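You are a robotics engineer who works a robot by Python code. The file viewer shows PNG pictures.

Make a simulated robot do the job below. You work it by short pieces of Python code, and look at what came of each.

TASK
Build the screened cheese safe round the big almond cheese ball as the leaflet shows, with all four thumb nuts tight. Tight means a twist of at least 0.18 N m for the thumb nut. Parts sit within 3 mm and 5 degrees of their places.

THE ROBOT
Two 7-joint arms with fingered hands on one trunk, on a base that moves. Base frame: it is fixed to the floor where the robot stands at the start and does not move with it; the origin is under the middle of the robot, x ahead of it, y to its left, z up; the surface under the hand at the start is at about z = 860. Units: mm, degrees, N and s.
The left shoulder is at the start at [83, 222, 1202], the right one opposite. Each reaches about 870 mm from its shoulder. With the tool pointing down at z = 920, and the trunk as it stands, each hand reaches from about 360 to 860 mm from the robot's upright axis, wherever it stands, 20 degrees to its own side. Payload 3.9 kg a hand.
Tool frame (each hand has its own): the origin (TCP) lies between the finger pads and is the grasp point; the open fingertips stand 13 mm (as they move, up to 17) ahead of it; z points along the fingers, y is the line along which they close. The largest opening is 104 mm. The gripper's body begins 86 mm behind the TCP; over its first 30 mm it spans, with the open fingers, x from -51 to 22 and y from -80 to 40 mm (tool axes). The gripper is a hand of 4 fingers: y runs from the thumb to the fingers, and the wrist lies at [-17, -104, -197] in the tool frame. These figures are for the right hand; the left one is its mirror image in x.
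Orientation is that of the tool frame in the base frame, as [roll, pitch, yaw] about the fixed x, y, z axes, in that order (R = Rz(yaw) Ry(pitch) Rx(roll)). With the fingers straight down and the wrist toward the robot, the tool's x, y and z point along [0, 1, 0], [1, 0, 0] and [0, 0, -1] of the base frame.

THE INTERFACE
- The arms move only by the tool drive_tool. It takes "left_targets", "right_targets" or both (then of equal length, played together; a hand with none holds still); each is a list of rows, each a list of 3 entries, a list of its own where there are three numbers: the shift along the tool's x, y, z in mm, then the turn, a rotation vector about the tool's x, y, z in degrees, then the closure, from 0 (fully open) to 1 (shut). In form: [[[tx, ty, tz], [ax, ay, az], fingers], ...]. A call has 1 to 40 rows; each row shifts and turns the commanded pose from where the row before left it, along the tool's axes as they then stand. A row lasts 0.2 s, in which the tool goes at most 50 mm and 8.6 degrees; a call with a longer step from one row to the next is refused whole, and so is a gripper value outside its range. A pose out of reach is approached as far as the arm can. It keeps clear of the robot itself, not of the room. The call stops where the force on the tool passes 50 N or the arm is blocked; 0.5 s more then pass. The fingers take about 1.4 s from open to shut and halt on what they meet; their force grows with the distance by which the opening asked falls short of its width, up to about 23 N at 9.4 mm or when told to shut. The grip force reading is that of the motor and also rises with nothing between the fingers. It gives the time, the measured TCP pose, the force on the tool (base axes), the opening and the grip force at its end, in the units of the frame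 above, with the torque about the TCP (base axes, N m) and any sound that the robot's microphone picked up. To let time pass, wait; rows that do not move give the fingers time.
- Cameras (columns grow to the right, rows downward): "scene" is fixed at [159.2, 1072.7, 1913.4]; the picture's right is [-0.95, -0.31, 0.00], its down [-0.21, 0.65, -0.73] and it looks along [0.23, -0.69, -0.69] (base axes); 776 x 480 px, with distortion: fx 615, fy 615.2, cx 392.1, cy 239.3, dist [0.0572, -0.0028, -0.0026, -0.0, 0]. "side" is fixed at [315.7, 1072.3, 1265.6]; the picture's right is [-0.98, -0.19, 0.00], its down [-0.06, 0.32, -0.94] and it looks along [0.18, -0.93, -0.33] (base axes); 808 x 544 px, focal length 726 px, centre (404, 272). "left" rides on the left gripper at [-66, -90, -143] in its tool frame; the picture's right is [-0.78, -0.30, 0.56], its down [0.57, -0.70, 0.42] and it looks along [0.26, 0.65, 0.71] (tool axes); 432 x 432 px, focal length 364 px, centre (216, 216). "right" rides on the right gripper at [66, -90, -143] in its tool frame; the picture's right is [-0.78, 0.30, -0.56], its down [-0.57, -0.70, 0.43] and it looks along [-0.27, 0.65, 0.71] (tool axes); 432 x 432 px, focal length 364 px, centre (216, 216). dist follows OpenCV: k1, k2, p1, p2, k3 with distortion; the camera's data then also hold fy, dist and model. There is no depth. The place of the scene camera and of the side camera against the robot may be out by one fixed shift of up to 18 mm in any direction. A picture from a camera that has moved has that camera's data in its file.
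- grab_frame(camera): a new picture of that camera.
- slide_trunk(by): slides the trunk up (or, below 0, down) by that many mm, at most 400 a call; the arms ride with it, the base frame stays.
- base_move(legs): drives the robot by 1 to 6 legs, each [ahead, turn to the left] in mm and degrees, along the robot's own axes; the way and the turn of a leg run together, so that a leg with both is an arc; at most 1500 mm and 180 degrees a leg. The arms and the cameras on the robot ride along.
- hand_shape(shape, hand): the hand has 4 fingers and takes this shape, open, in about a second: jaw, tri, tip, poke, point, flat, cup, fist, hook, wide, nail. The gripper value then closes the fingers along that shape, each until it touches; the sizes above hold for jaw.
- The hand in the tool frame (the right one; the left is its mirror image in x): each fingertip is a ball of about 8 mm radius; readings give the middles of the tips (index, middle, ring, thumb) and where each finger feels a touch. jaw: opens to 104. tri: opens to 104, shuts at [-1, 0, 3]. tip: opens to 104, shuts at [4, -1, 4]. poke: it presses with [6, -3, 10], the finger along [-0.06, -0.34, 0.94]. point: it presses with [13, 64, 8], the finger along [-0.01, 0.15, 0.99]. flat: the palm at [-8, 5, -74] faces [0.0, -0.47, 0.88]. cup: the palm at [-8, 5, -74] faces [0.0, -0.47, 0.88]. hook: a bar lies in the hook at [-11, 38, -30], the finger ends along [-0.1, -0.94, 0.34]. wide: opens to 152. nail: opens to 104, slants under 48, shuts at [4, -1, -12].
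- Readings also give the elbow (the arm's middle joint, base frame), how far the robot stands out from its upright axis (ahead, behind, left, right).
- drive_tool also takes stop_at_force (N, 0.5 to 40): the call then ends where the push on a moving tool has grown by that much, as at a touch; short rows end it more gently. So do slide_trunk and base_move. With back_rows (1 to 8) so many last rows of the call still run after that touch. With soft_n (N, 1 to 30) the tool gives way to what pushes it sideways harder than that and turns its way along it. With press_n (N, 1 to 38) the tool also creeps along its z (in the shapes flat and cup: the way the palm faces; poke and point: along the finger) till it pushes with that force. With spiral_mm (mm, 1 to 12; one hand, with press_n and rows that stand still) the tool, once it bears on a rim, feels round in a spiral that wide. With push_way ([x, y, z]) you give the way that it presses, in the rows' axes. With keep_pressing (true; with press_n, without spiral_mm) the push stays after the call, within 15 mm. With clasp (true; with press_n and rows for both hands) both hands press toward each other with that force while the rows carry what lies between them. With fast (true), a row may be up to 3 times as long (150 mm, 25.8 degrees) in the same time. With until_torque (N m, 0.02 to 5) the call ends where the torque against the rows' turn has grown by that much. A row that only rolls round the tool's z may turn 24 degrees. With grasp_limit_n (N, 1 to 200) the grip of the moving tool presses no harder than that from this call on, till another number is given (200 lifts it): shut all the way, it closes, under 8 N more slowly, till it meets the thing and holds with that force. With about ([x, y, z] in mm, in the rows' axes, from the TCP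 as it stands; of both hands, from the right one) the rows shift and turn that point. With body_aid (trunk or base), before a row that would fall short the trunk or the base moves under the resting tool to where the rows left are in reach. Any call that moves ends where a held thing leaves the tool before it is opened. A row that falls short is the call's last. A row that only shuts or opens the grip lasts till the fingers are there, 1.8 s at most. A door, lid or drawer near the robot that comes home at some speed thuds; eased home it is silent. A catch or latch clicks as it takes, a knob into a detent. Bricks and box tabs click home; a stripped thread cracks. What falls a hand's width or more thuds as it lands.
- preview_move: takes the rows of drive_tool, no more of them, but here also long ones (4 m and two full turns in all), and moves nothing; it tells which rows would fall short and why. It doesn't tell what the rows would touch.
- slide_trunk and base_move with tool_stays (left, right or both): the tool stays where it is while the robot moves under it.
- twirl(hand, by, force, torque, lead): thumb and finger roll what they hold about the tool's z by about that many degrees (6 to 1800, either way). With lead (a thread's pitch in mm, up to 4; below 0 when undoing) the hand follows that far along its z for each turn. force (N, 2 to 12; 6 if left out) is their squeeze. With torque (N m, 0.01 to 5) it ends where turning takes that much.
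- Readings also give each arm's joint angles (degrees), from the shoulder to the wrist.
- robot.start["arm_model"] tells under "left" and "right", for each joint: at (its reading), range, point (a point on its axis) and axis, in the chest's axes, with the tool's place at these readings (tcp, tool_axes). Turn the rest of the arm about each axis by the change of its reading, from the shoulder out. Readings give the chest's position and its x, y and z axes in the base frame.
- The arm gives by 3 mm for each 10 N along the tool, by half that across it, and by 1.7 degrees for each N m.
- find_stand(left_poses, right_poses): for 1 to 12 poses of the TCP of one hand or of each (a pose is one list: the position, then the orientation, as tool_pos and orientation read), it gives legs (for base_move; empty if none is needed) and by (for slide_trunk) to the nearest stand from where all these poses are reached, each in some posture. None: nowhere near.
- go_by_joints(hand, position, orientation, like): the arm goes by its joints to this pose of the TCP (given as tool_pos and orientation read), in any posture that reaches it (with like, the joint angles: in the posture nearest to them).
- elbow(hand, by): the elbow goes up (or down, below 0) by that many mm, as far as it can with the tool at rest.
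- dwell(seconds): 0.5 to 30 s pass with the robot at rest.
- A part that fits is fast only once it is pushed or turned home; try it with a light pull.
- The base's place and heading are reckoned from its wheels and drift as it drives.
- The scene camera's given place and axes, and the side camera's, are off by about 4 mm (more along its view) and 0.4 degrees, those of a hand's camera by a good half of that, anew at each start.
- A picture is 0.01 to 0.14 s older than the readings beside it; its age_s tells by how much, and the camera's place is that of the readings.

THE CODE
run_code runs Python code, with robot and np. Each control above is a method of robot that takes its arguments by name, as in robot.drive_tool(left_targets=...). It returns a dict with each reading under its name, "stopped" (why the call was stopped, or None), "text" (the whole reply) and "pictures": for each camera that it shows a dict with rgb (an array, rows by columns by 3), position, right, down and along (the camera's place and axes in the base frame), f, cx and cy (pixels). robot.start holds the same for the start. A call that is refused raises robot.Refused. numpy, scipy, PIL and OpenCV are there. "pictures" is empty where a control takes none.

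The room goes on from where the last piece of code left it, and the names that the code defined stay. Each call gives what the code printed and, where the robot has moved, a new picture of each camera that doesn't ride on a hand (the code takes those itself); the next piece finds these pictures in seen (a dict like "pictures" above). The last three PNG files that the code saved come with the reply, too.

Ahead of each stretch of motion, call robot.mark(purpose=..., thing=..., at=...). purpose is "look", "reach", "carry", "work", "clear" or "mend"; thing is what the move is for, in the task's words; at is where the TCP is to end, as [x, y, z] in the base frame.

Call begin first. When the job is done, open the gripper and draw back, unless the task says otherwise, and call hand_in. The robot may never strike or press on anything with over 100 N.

Request:
begin()

```text
The code runs in /workdir/runs/start0.
t: 0.0
left_tool_pos: [569.0, 238.1, 1126.1]
left_orientation: [180.0, 0.0, 90.0]
left_force: [0.9, 0.7, 0.7]
left_torque: [-0.01, 0.0, 0.0]
left_gripper_width: 103.6
left_gripper_force: 0.1
left_shape: jaw
left_fingertips: [[-12.7, 59.5, 2.9], [10.8, 60.3, 4.3], [34.8, 60.4, -0.7], [0.4, -59.3, 1.5]]
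left_joint angles: [39.5, 37.3, -6.6, 120.1, 36.8, -112.4, 33.8]
left_elbow: [279.1, 371.9, 1046.5]
right_tool_pos: [549.5, -256.9, 1158.6]
right_orientation: [-179.8, -0.1, 90.0]
right_force: [0.0, -0.8, 0.5]
right_torque: [-0.02, -0.02, 0.0]
right_gripper_width: 103.7
right_gripper_force: 0.0
right_shape: jaw
right_fingertips: [[12.0, 59.4, 3.0], [-11.2, 60.4, 4.1], [-34.9, 58.8, 0.2], [0.2, -60.0, 1.1]]
right_joint angles: [41.3, 43.8, -3.3, 122.7, 45.6, -115.1, 36.5]
right_elbow: [275.2, -395.6, 1072.1]
trunk travel left (down, up): [-650.0, 290.0]
robot x, y, heading: [-1.5, 1.3, -0.1]
stands out: [647.0, 235.0, 446.0, 473.0]
chest position: [0.7, 0.6, 1197.2]
chest axes: [[1.0, 0.0, -0.0002], [0.0, 1.0, 0.0], [0.0002, 0.0, 1.0]]
at 0 s; pictures: scene, side
```

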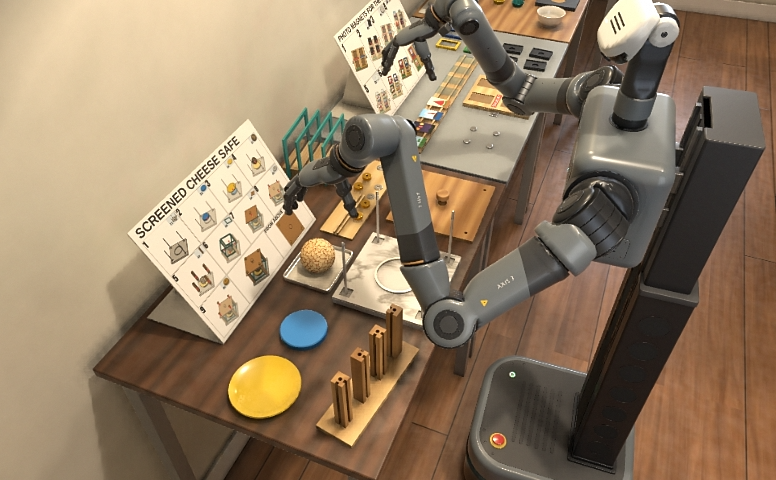

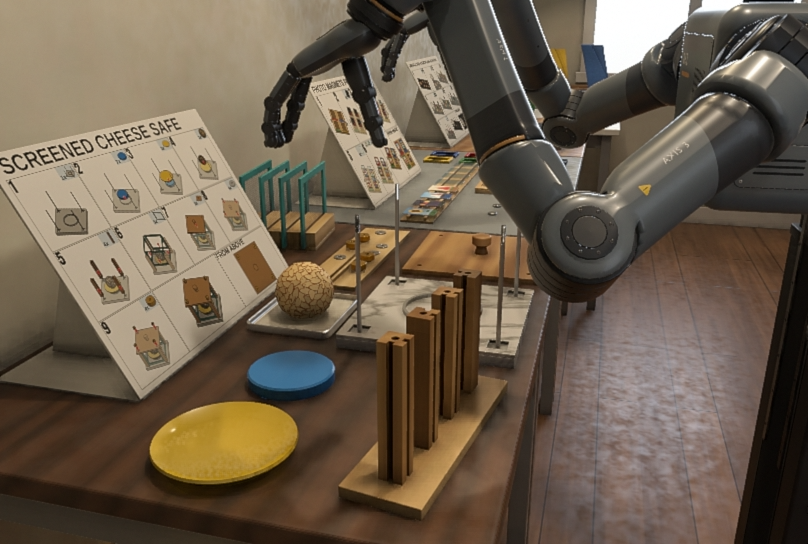

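```python
from PIL import Image
import cv2, json
print(robot.start.keys())
for k,v in robot.start.items():
    if k not in ('pictures','text'): print(k,v)
P={}
for c in ['scene','side','left','right']:
    r=robot.grab_frame(camera=c)
    p=r['pictures'][c]; P[c]=p
    print(c,{k:v for k,v in p.items() if k!='rgb'})
def save(img,name,box=None,s=1):
    im=Image.fromarray(np.asarray(img).astype(np.uint8))
    if box: im=im.crop(box)
    if s!=1: im=im.resize((int(im.width*s),int(im.height*s)),Image.BICUBIC)
    im.save(name)
save(np.hstack([P['left']['rgb'],P['right']['rgb']]),'hands.png',s=2)
save(P['side']['rgb'],'leaf.png',(0,100,300,410),4)
save(P['scene']['rgb'],'leaf2.png',(120,110,330,350),5)
```

```text
dict_keys(['stopped', 'text', 't', 'left_tool_pos', 'left_orientation', 'left_force', 'left_torque', 'left_gripper_width', 'left_gripper_force', 'left_shape', 'left_fingertips', 'left_joint angles', 'left_elbow', 'right_tool_pos', 'right_orientation', 'right_force', 'right_torque', 'right_gripper_width', 'right_gripper_force', 'right_shape', 'right_fingertips', 'right_joint angles', 'right_elbow', 'trunk travel left (down, up)', 'robot x, y, heading', 'stands out', 'chest position', 'chest axes', 'pictures', 'arm_model'])
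stopped None
t 0.0
left_tool_pos [569.0, 238.1, 1126.1]
left_orientation [180.0, 0.0, 90.0]
left_force [0.9, 0.7, 0.7]
left_torque [-0.01, 0.0, 0.0]
left_gripper_width 103.6
left_gripper_force 0.1
left_shape jaw
left_fingertips [[-12.7, 59.5, 2.9], [10.8, 60.3, 4.3], [34.8, 60.4, -0.7], [0.4, -59.3, 1.5]]
left_joint angles [39.5, 37.3, -6.6, 120.1, 36.8, -112.4, 33.8]
left_elbow [279.1, 371.9, 1046.5]
right_tool_pos [549.5, -256.9, 1158.6]
right_orientation [-179.8, -0.1, 90.0]
right_force [0.0, -0.8, 0.5]
right_torque [-0.02, -0.02, 0.0]
right_gripper_width 103.7
right_gripper_force 0.0
right_shape jaw
right_fingertips [[12.0, 59.4, 3.0], [-11.2, 60.4, 4.1], [-34.9, 58.8, 0.2], [0.2, -60.0, 1.1]]
right_joint angles [41.3, 43.8, -3.3, 122.7, 45.6, -115.1, 36.5]
right_elbow [275.2, -395.6, 1072.1]
trunk travel left (down, up) [-650.0, 290.0]
robot x, y, heading [-1.5, 1.3, -0.1]
stands out [647.0, 235.0, 446.0, 473.0]
chest position [0.7, 0.6, 1197.2]
chest axes [[1.0, 0.0, -0.0002], [0.0, 1.0, 0.0], [0.0002, 0.0, 1.0]]
arm_model {'left': {'at': [39.5, 37.29, -6.56, 120.12, 36.83, -112.36, 33.81], 'range': [[-66.0, 170.0], [-23.0, 147.0], [-147.0, 147.0], [2.0, 144.0], [-164.0, 164.0], [-115.0, 115.0], [-172.0, 172.0]], 'point': [[69.8, 153.5, 0.1], [82.8, 221.7, 4.6], [134.7, 268.7, -46.7], [279.2, 370.2, -150.0], [348.4, 323.8, -73.5], [464.9, 255.7, 124.7], [498.0, 255.7, 80.7]], 'axis': [[0.0001, -0.9553, -0.2955], [0.7715, -0.188, 0.6079], [-0.5975, -0.5424, 0.5906], [0.1291, -0.792, -0.5968], [-0.3847, 0.5147, -0.7662], [-0.4444, -0.8308, -0.3349], [-0.6019, 0.0, 0.7986]], 'slides': [False, False, False, False, False, False, False], 'tcp': [569.4, 238.9, -71.9], 'tool_axes': [[0.0001, 1.0, 0.0], [1.0, -0.0001, 0.0001], [0.0001, 0.0, -1.0]]}, 'right': {'at': [41.3, 43.77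, -3.31, 122.69, 45.62, -115.1, 36.51], 'range': [[-66.0, 170.0], [-23.0, 147.0], [-147.0, 147.0], [2.0, 144.0], [-164.0, 164.0], [-115.0, 115.0], [-172.0, 172.0]], 'point': [[69.8, -153.5, 0.1], [83.3, -221.5, 5.0], [134.5, -275.8, -39.2], [276.9, -395.5, -124.6], [339.6, -348.6, -43.1], [444.6, -273.2, 158.9], [477.7, -273.2, 115.0]], 'axis': [[-0.0001, -0.9553, 0.2955], [-0.7511, -0.195, -0.6307], [0.5903, -0.626, -0.5095], [-0.2516, -0.7425, 0.6208], [0.3267, 0.5386, 0.7766], [0.4752, -0.8039, 0.3577], [0.6013, -0.0001, -0.799]], 'slides': [False, False, False, False, False, False, False], 'tcp': [548.9, -256.4, -37.7], 'tool_axes': [[0.0002, 1.0, 0.0001], [1.0, -0.0002, -0.0006], [-0.0006, 0.0001, -1.0]]}}
scene {'position': array([ 159.2, 1072.7, 1913.4]), 'right': array([-0.9499, -0.3125,  0.    ]), 'down': array([-0.2149,  0.6534, -0.7259]), 'along': array([ 0.2268, -0.6895, -0.6878]), 'f': 615.0, 'cx': 392.1, 'cy': 239.3, 'fy': 615.2, 'dist': array([ 0.0572, -0.0028, -0.0026, -0.    ,  0.    ]), 'model': 'radial', 'age_s': 0.046}
side {'position': array([ 315.7, 1072.3, 1265.6]), 'right': array([-0.9816, -0.1908,  0.    ]), 'down': array([-0.063 ,  0.3242, -0.9439]), 'along': array([ 0.1801, -0.9266, -0.3303]), 'f': 725.5, 'cx': 404.0, 'cy': 272.0, 'age_s': 0.048}
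left {'position': array([ 479.3,  171.5, 1268.7]), 'right': array([-0.2969, -0.7754, -0.5573]), 'down': array([-0.7021,  0.5729, -0.423 ]), 'along': array([ 0.6473,  0.2656, -0.7145]), 'f': 363.7, 'cx': 216.0, 'cy': 216.0, 'age_s': 0.025}
right {'position': array([ 458.6, -190. , 1302.5]), 'right': array([ 0.2963, -0.776 ,  0.5569]), 'down': array([-0.7022, -0.5722, -0.4237]), 'along': array([ 0.6475, -0.2655, -0.7143]), 'f': 363.7, 'cx': 216.0, 'cy': 216.0, 'age_s': 0.033}
at 0 s; pictures: hands.png, leaf.png, leaf2.png
```

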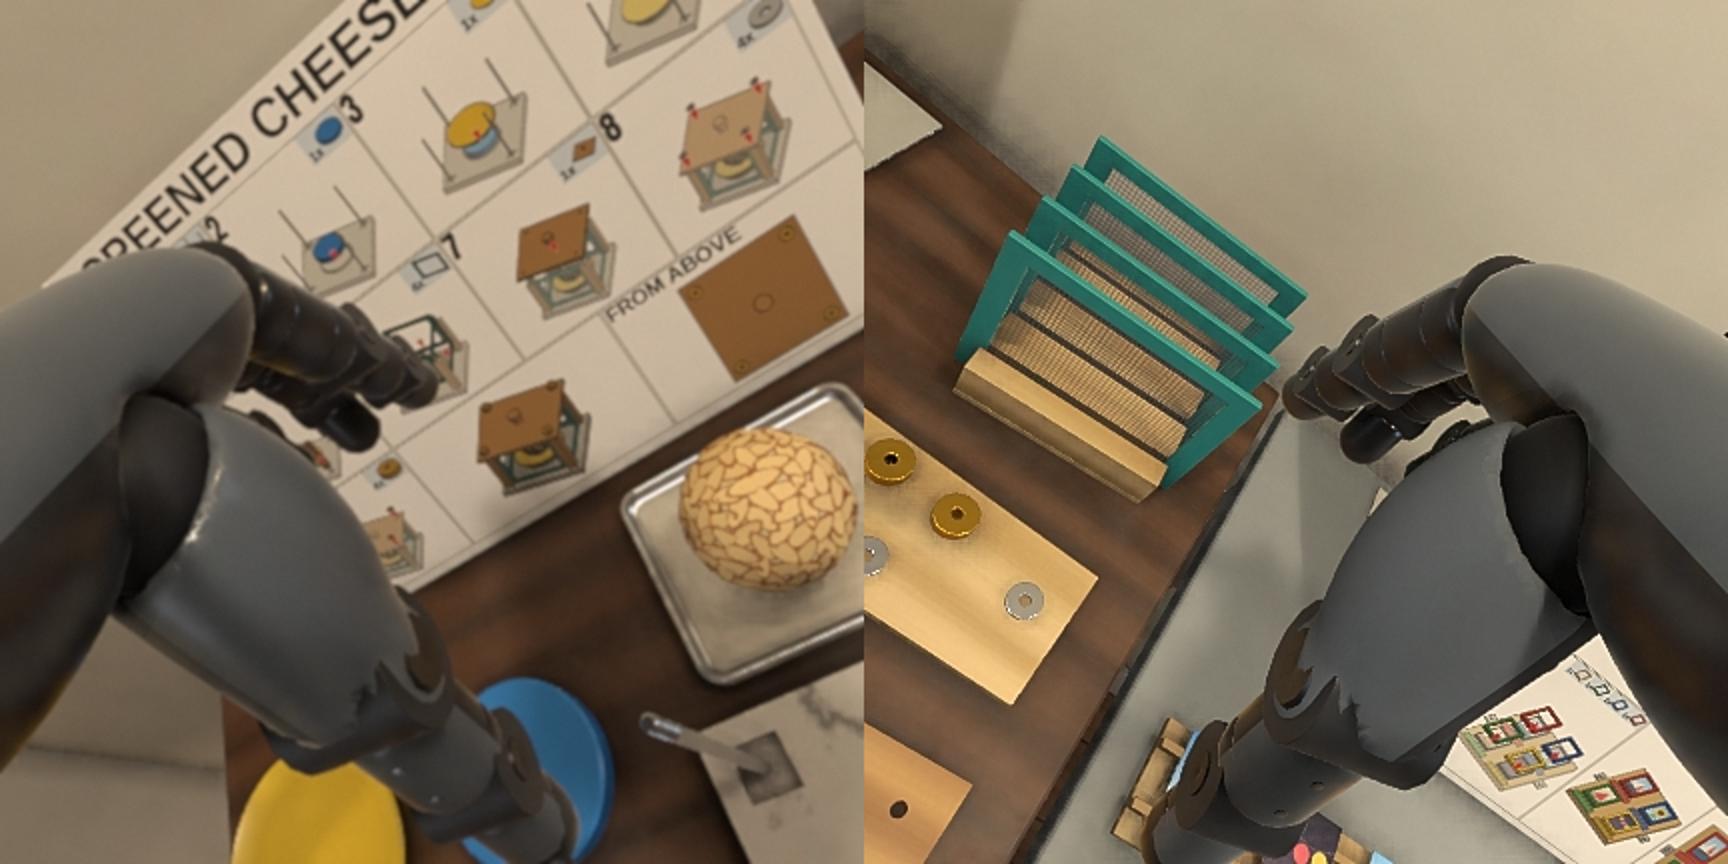

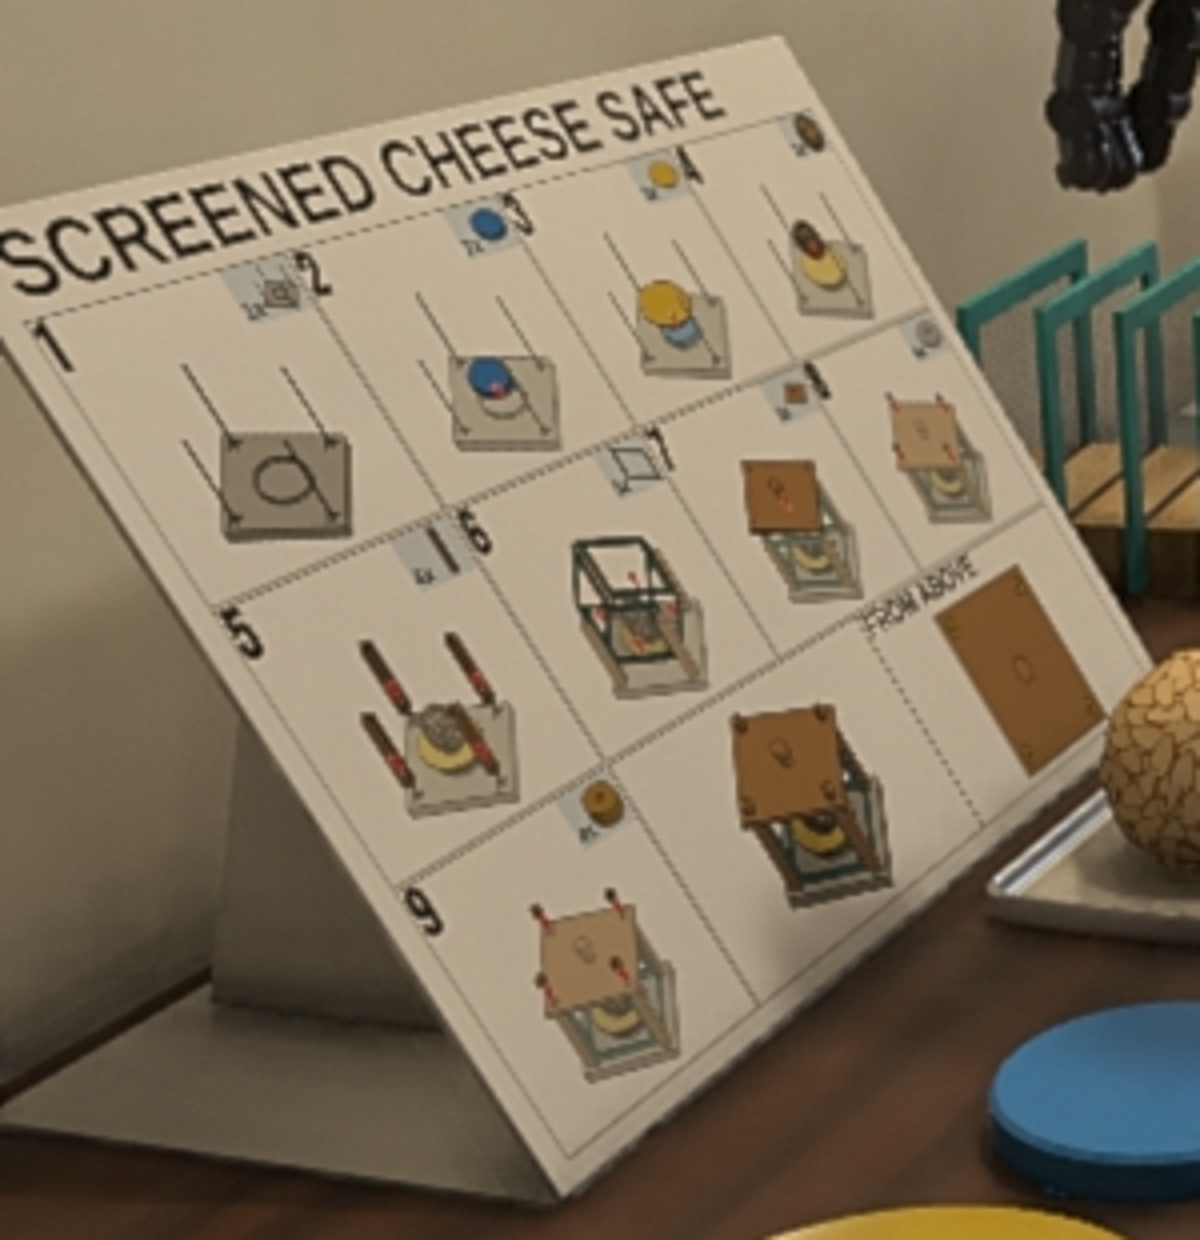

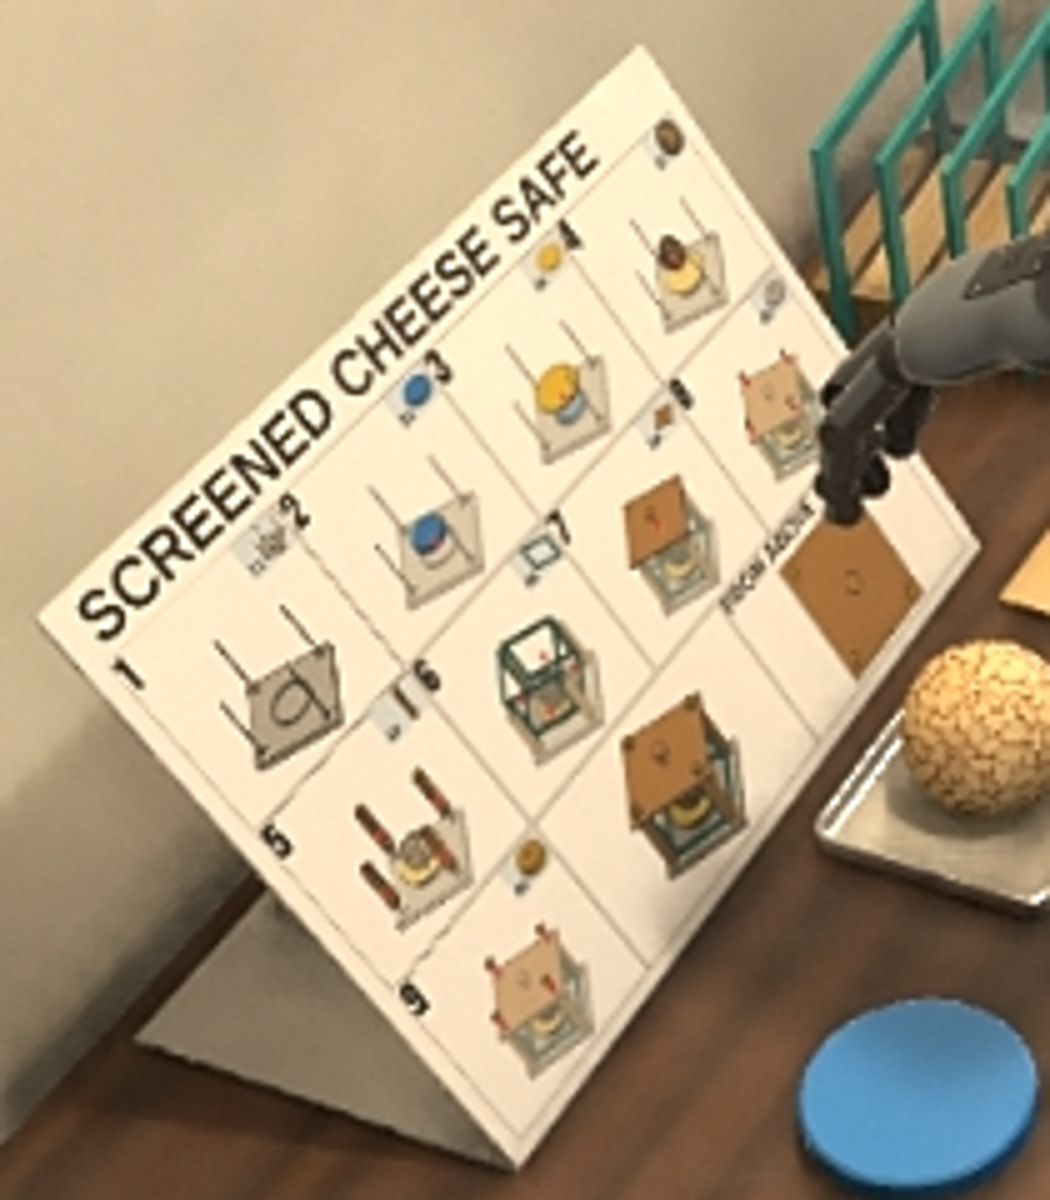

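```python
def avg(c,n=6):
    ims=[];
    for i in range(n):
        p=robot.grab_frame(camera=c)['pictures'][c]; ims.append(p['rgb'].astype(float))
    p=dict(p); p['rgb']=np.mean(ims,0).round().astype(np.uint8); return p
for c in P: P[c]=avg(c)
P0=dict(P)
save(P['scene']['rgb'],'a.png',(270,90,520,330),6)
save(P['scene']['rgb'],'b.png',(210,270,450,460),6)
save(P['side']['rgb'],'c.png',(230,150,560,380),5)
```

```text
at 0 s; pictures: a.png, b.png, c.png
```

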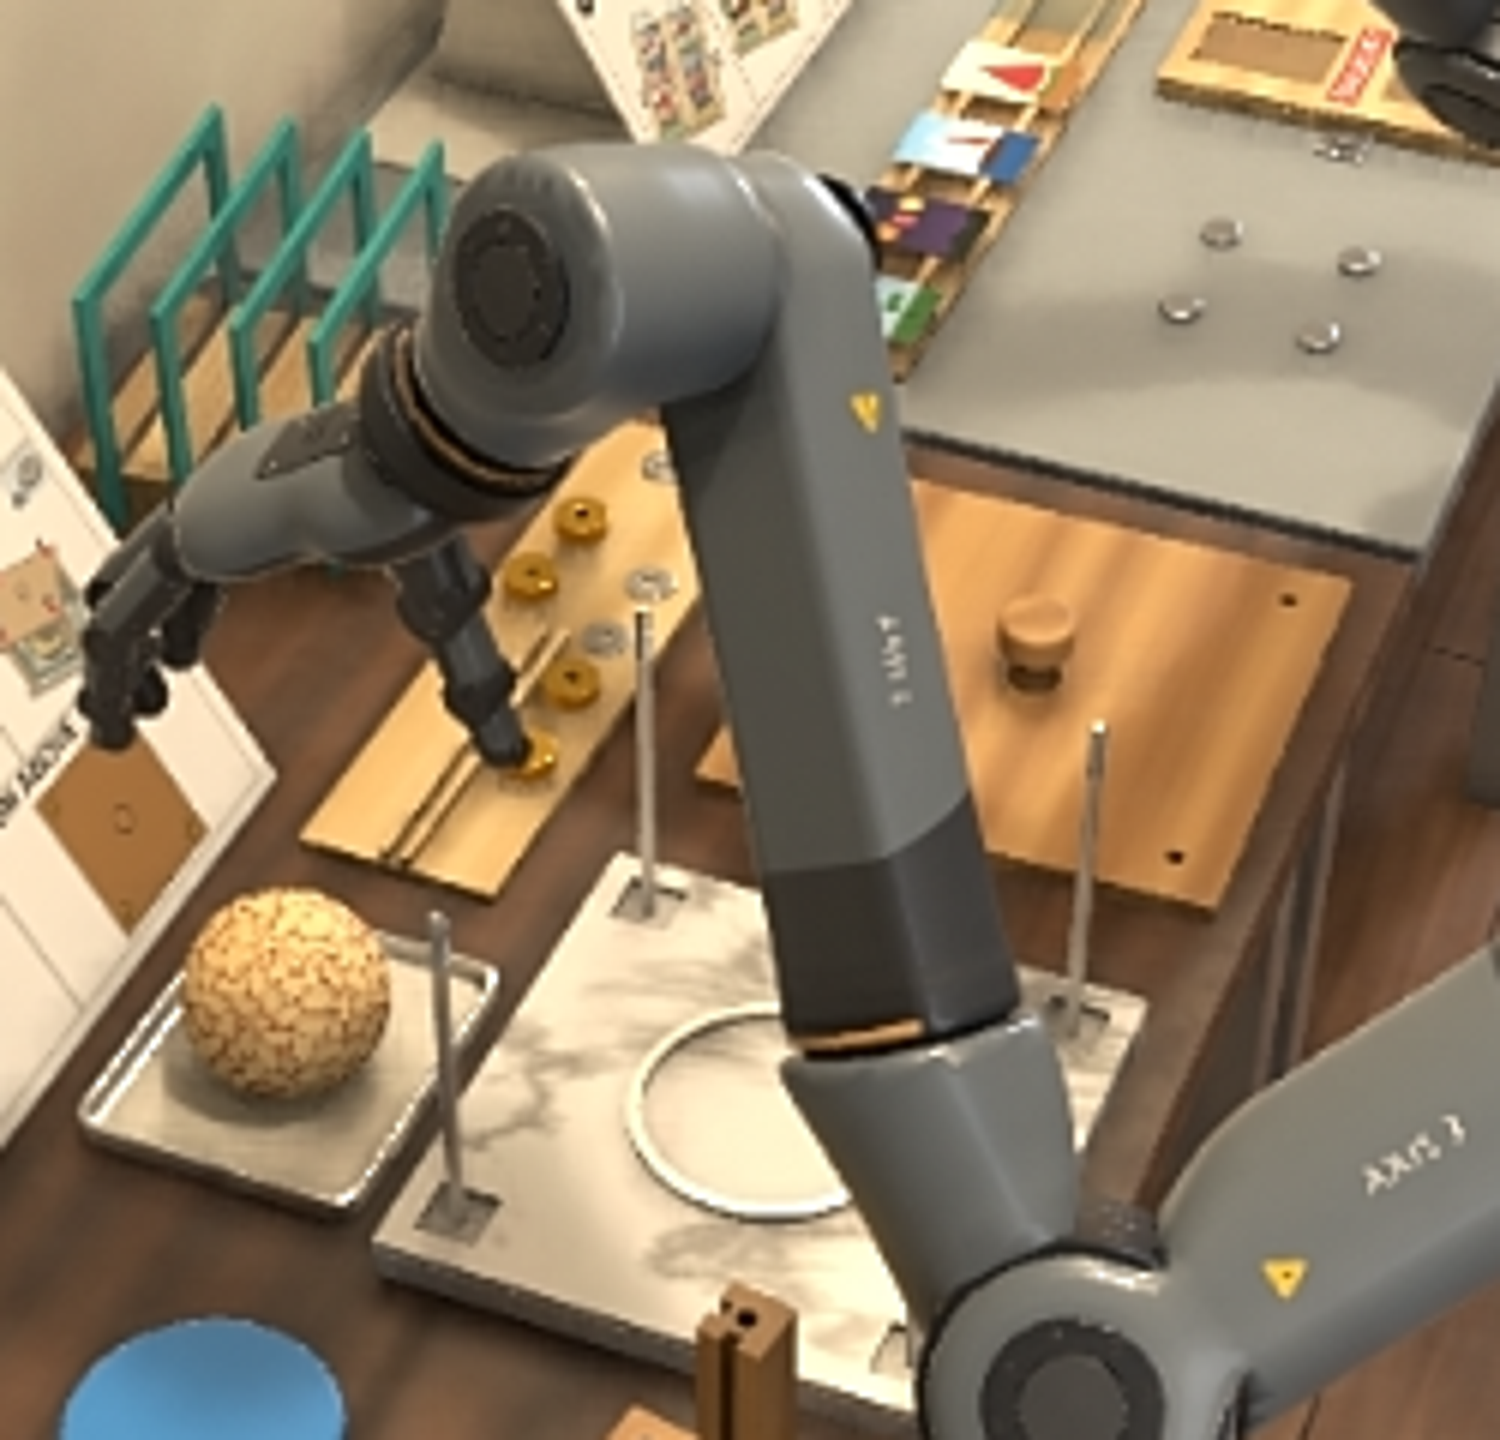

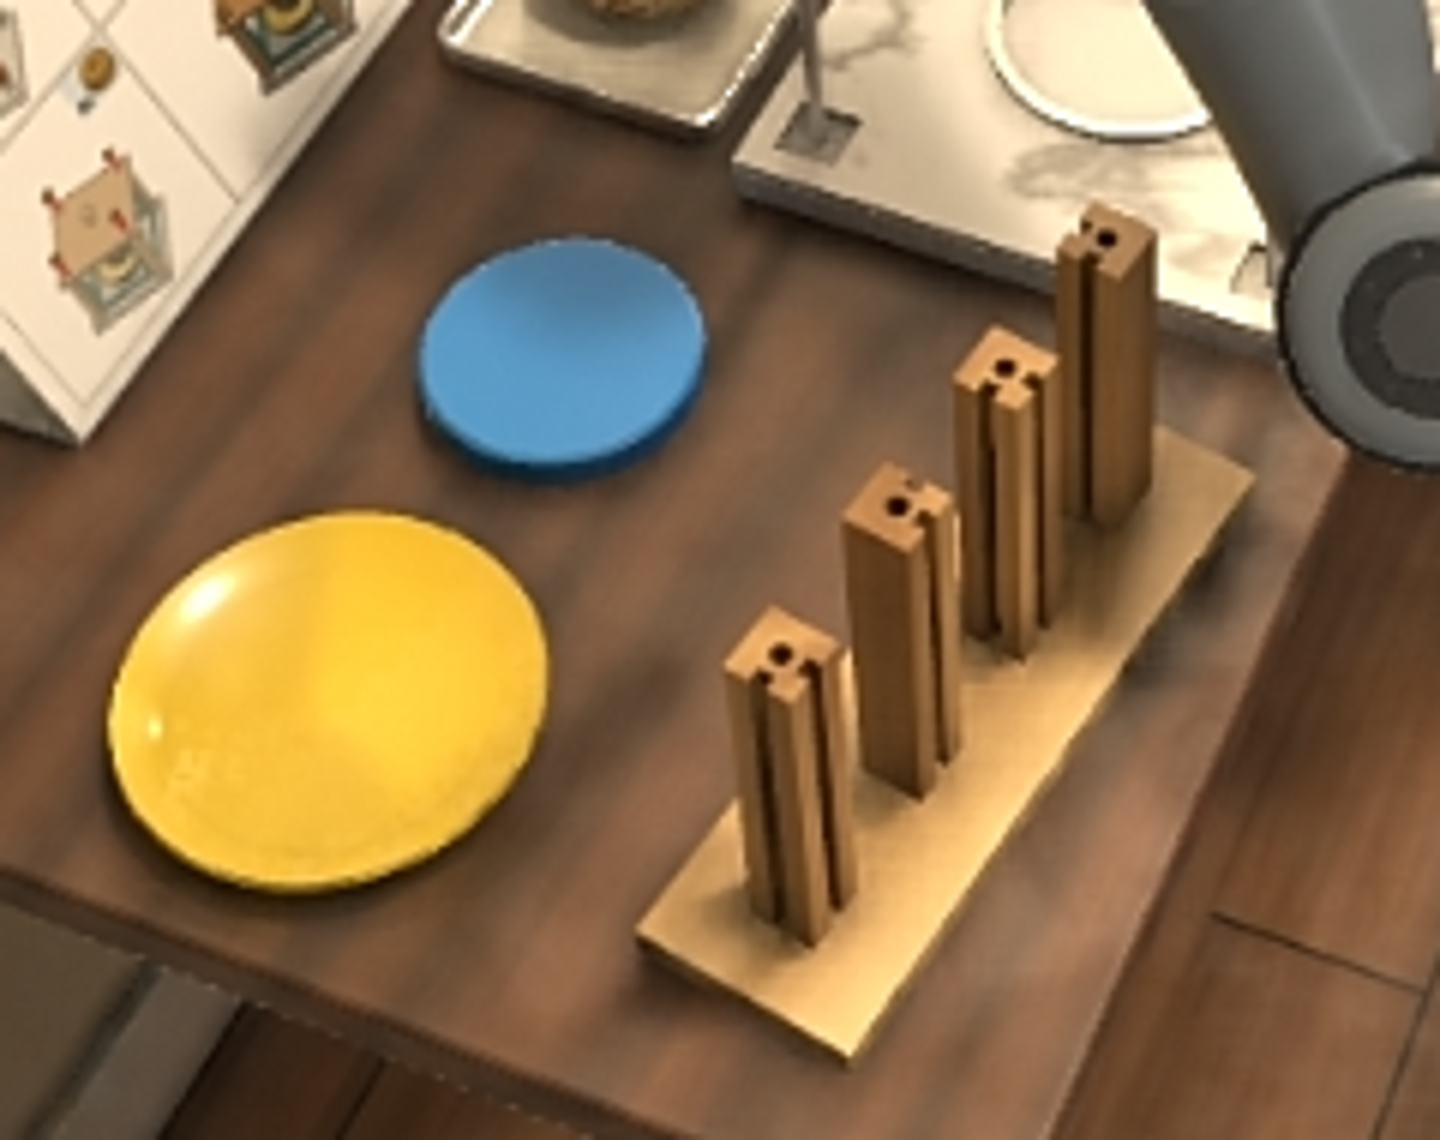

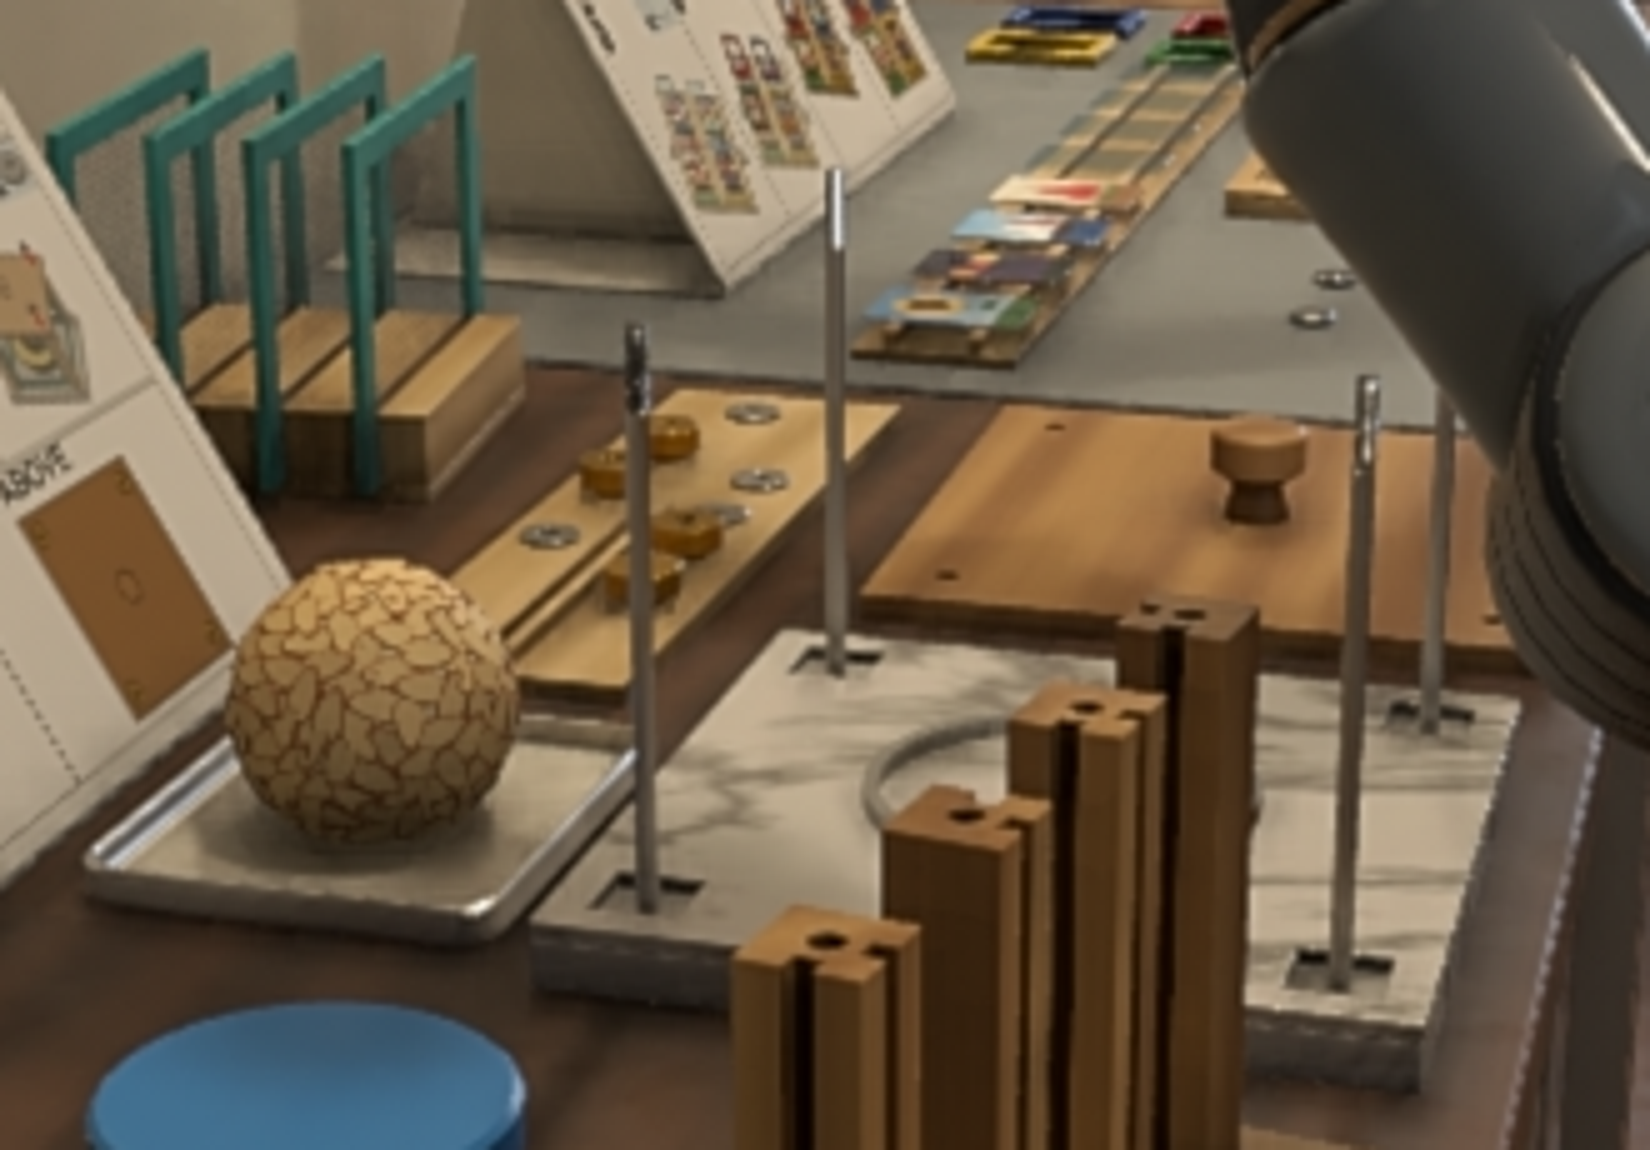

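```python
from scipy.spatial.transform import Rotation as Rot
from scipy.optimize import least_squares
np.set_printoptions(precision=1,suppress=True,linewidth=150)
A=lambda *a: np.array(a[0] if len(a)==1 else a,float)
def camR(p):
    M=np.array([p['right'],p['down'],p['along']],float)
    u,s,vt=np.linalg.svd(M); return u@vt
def proj(p,X):
    X=np.asarray(X,float); c=(X-p['position'])@camR(p).T
    x=c[...,0]/c[...,2]; y=c[...,1]/c[...,2]
    if 'dist' in p:
        k1,k2,p1,p2,k3=p['dist']; r2=x*x+y*y; f=1+k1*r2+k2*r2*r2+k3*r2**3
        x,y=x*f+2*p1*x*y+p2*(r2+2*x*x), y*f+p1*(r2+2*y*y)+2*p2*x*y
    return np.stack([p['f']*x+p['cx'],p.get('fy',p['f'])*y+p['cy']],-1)
def ray(p,uv):
    x=(uv[0]-p['cx'])/p['f']; y=(uv[1]-p['cy'])/p.get('fy',p['f'])
    if 'dist' in p:
        k1,k2,p1,p2,k3=p['dist']; x0,y0=x,y
        for i in range(10):
            r2=x*x+y*y; f=1+k1*r2+k2*r2*r2+k3*r2**3
            x,y=(x0-2*p1*x*y-p2*(r2+2*x*x))/f,(y0-p1*(r2+2*y*y)-2*p2*x*y)/f
    d=camR(p).T@A(x,y,1); return d/np.linalg.norm(d)
def onz(p,uv,z):
    d=ray(p,uv); return p['position']+d*(z-p['position'][2])/d[2]
def tri(obs):
    M=np.zeros((3,3));b=np.zeros(3)
    for p,uv in obs:
        d=ray(p,uv); Q=np.eye(3)-np.outer(d,d); M+=Q; b+=Q@p['position']
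    X=np.linalg.solve(M,b); return X,[np.round(proj(p,X)-A(uv),1).tolist() for p,uv in obs]
# continuous pixel coords (edge-based): u = x0 + X/s
a=lambda X,Y:(270+X/6,90+Y/6); b=lambda X,Y:(210+X/6,270+Y/6); c=lambda X,Y:(230+X/5,150+Y/5)
l=lambda X,Y:(X/2,Y/2); r_=lambda X,Y:((X-864)/2,Y/2)
S,D=P0['scene'],P0['side']
pts={'rodFL top':(a(436,915),c(637,325)),'rodFL bot':(a(458,1220),c(648,908)),
'rodFR top':(a(641,603),c(834,172)),'rodFR bot':(a(648,908),c(836,672)),
'rodNR bot':(a(1070,1035),c(1430,730)),
'base FL':(a(375,1245),c(533,925)),'base FR':(a(620,855),c(780,632)),'base NR':(a(1147,1000),c(1524,700)),
'post1':(b(781,654),c(828,941)),'post2':(b(898,505),c(966,814)),'post3':(b(1005,367),c(1086,708)),'post4':(b(1106,238),c(1188,613)),
'ball':(a(286,993),c(372,703)),'knob':(a(1037,620),c(1258,432)),'lidFL':(a(697,770),c(862,595)),
'lidholeNL':(a(1176,856),c(1494,619)),
'scr1 L':(a(80,297),c(54,137)),'scr1 R':(a(214,107),c(203,50)),'scr2 L':(a(157,313),c(152,140)),'scr2 R':(a(288,120),c(290,55)),
'scr3 L':(a(238,325),c(250,143)),'scr3 R':(a(362,132),c(378,58)),'scr4 L':(a(316,340),c(351,147)),'scr4 R':(a(437,143),c(470,58)),
'nut1':(a(581,514),c(672,425)),'nut2':(a(531,572),c(608,460)),'nut3':(a(572,677),c(686,520)),'nut4':(a(530,752),c(643,565)),
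'w1':(a(662,466),c(752,412)),'w2':(a(650,583),c(760,480)),'w3':(a(605,638),c(722,514)),
'tray NL':(a(497,893),c(628,686)),
'blue':(b(563,350),(291.5,370)),'plate':(b(330,697),(224,439)),
'postboard':(b(850,1055),(420,512)),'postboard2':(b(637,932),(339,488))}
T0={}
for k,(u,v) in pts.items():
    X,e=tri([(S,u),(D,v)]); T0[k]=X; print(k,X,e)
print('hand cams')
print(tri([(S,a(436,915)),(D,c(637,325)),(P0['left'],l(648,720))]))
print(tri([(S,a(286,993)),(D,c(372,703)),(P0['left'],l(769,509))]))
print(onz(P0['right'],r_(957,513),T0['nut1'][2]),onz(P0['right'],r_(1025,601),T0['w1'][2]),onz(P0['right'],r_(899,808),T0['lidFL'][2]))
```

```text
rodFL top [ 538.8  236.3 1038.2] [[1.1, 0.3], [-1.9, -0.5]]
rodFL bot [538.7 238.  883. ] [[1.0, 0.3], [-1.8, -0.4]]
rodFR top [ 527.4   54.  1037.7] [[1.3, 0.4], [-2.1, -0.5]]
rodFR bot [525.9  58.8 884.2] [[1.1, 0.4], [-1.8, -0.5]]
rodNR bot [346.1  77.  885.7] [[1.0, 0.5], [-1.7, -0.6]]
base FL [562.4 261.7 886.4] [[0.9, 0.2], [-1.5, -0.3]]
base FR [547.3  35.5 887.2] [[0.6, 0.2], [-1.0, -0.2]]
base NR [320.9  51.3 887.6] [[1.4, 0.7], [-2.4, -0.8]]
post1 [ 430.2  528.7 1013. ] [[0.9, 0.3], [-1.9, -0.5]]
post2 [ 416.5  470.2 1013.2] [[0.8, 0.3], [-1.6, -0.5]]
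post3 [ 402.8  412.1 1013.3] [[1.0, 0.4], [-1.9, -0.6]]
post4 [ 389.1  354.5 1014.1] [[0.9, 0.4], [-1.8, -0.5]]
ball [635.1 169.5 907.2] [[1.0, 0.2], [-1.6, -0.3]]
knob [ 416.8 -136.4  909.9] [[1.1, 0.4], [-1.7, -0.5]]
lidFL [536.6 -35.2 876.5] [[1.1, 0.4], [-1.7, -0.5]]
lidholeNL [331.3 -42.3 879.6] [[1.0, 0.5], [-1.7, -0.6]]
scr1 L [ 841.2 -109.9 1001.5] [[1.2, 0.2], [-1.7, -0.3]]
scr1 R [ 845.5 -264.1 1004.3] [[1.4, 0.3], [-2.0, -0.4]]
scr2 L [ 804.2 -108.4 1002.3] [[1.2, 0.2], [-1.8, -0.3]]
scr2 R [ 810.2 -266.4 1003.1] [[1.3, 0.3], [-1.8, -0.4]]
scr3 L [ 768.7 -111.7 1001.8] [[1.0, 0.2], [-1.4, -0.3]]
scr3 R [ 774.7 -268.  1002.9] [[1.2, 0.3], [-1.7, -0.4]]
scr4 L [ 732.3 -111.8 1002. ] [[1.1, 0.2], [-1.7, -0.4]]
scr4 R [ 737.7 -268.  1004.3] [[1.3, 0.3], [-1.9, -0.4]]
nut1 [ 635.  -167.9  891.2] [[1.5, 0.4], [-2.3, -0.6]]
nut2 [ 645.  -123.6  889.9] [[0.7, 0.2], [-1.0, -0.2]]
nut3 [602.  -61.1 890.1] [[1.0, 0.3], [-1.6, -0.4]]
nut4 [602.7  -8.8 891. ] [[0.7, 0.2], [-1.1, -0.3]]
w1 [ 617.7 -227.3  880.1] [[1.2, 0.4], [-1.8, -0.4]]
w2 [ 595.7 -145.3  879.1] [[1.1, 0.3], [-1.6, -0.4]]
w3 [ 600.5 -101.6  879.9] [[1.4, 0.4], [-2.2, -0.6]]
tray NL [590.6  61.4 875.9] [[1.0, 0.3], [-1.7, -0.4]]
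blue [589.2 356.5 881.7] [[0.8, 0.2], [-1.5, -0.3]]
plate [602.7 510.  882.9] [[0.5, 0.1], [-1.0, -0.1]]
postboard [400.8 569.2 873.4] [[0.5, 0.2], [-1.2, -0.4]]
postboard2 [476.9 552.3 874.9] [[0.9, 0.3], [-1.9, -0.5]]
hand cams
(array([ 541.1,  230.8, 1035.2]), [[1.2, -0.7], [-2.5, 0.7], [-0.4, 2.0]])
(array([637.8, 161. , 901.6]), [[1.5, -0.8], [-1.4, 1.2], [-2.1, -0.3]])
[ 632.3 -176.9  891.2] [ 613.4 -235.3  880.1] [ 500.9 -237.4  876.5]
at 0 s; pictures: none, as the robot has not moved
```

```python
ST=dict(robot.start)
def upd(r):
    for k,v in r.items():
        if k!='pictures': ST[k]=v
    return r
def pose(h): return A(ST[h+'_tool_pos']), Rot.from_euler('xyz',ST[h+'_orientation'],degrees=True)
def Rz(d): return Rot.from_euler('z',d,degrees=True)
RD=Rot.from_euler('xyz',[180,0,90],degrees=True)
def down(yaw=0,lean=0):
    # yaw: heading of tool y from base x ; lean>0: fingers point forward (along heading)
    return Rz(yaw)*Rot.from_euler('y',-lean,degrees=True)*RD
def eul(R): return R.as_euler('xyz',degrees=True).tolist()
def torows(p,R,seq):
    rows=[]
    for q,Q,g in seq:
        rows.append([R.inv().apply(A(q)-p).tolist(),(R.inv()*Q).as_rotvec(degrees=True).tolist(),float(g)]); p,R=A(q),Q
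    return rows
def prev(h,seq):
    p,R=pose(h); return robot.preview_move(**{h+'_targets':torows(p,R,[(q,Q,0) for q,Q in seq])})
r=prev('left',[((589,350,1000),down(0)),((589,350,880),down(0))]); print(r)
print(robot.find_stand(left_poses=[[589,350,880,180,0,90],[346,70,1170,180,0,90],[430,525,1000,180,0,90]],right_poses=[[841,-190,1000,180,0,90],[358,250,1050,180,0,135]]))
```

```text
{'stopped': None, 'text': 'every row is in reach\nleft fingertips at the last pose, as now bent (base frame): [[649.0, 339.0, 876.0], [650.0, 362.0, 875.0], [650.0, 386.0, 879.0], [530.0, 351.0, 878.0]]', 'every row is in reach': '', 'left fingertips at the last pose, as now bent (base frame)': [[649.0, 339.0, 876.0], [650.0, 362.0, 875.0], [650.0, 386.0, 879.0], [530.0, 351.0, 878.0]], 'pictures': {}}
{'stopped': None, 'text': 'legs: [[75.0, 0.0], [0.0, 15.0]]\nby: 0.0', 'legs': [[75.0, 0.0], [0.0, 15.0]], 'by': 0.0, 'pictures': {}}
at 0 s; pictures: scene, side
```

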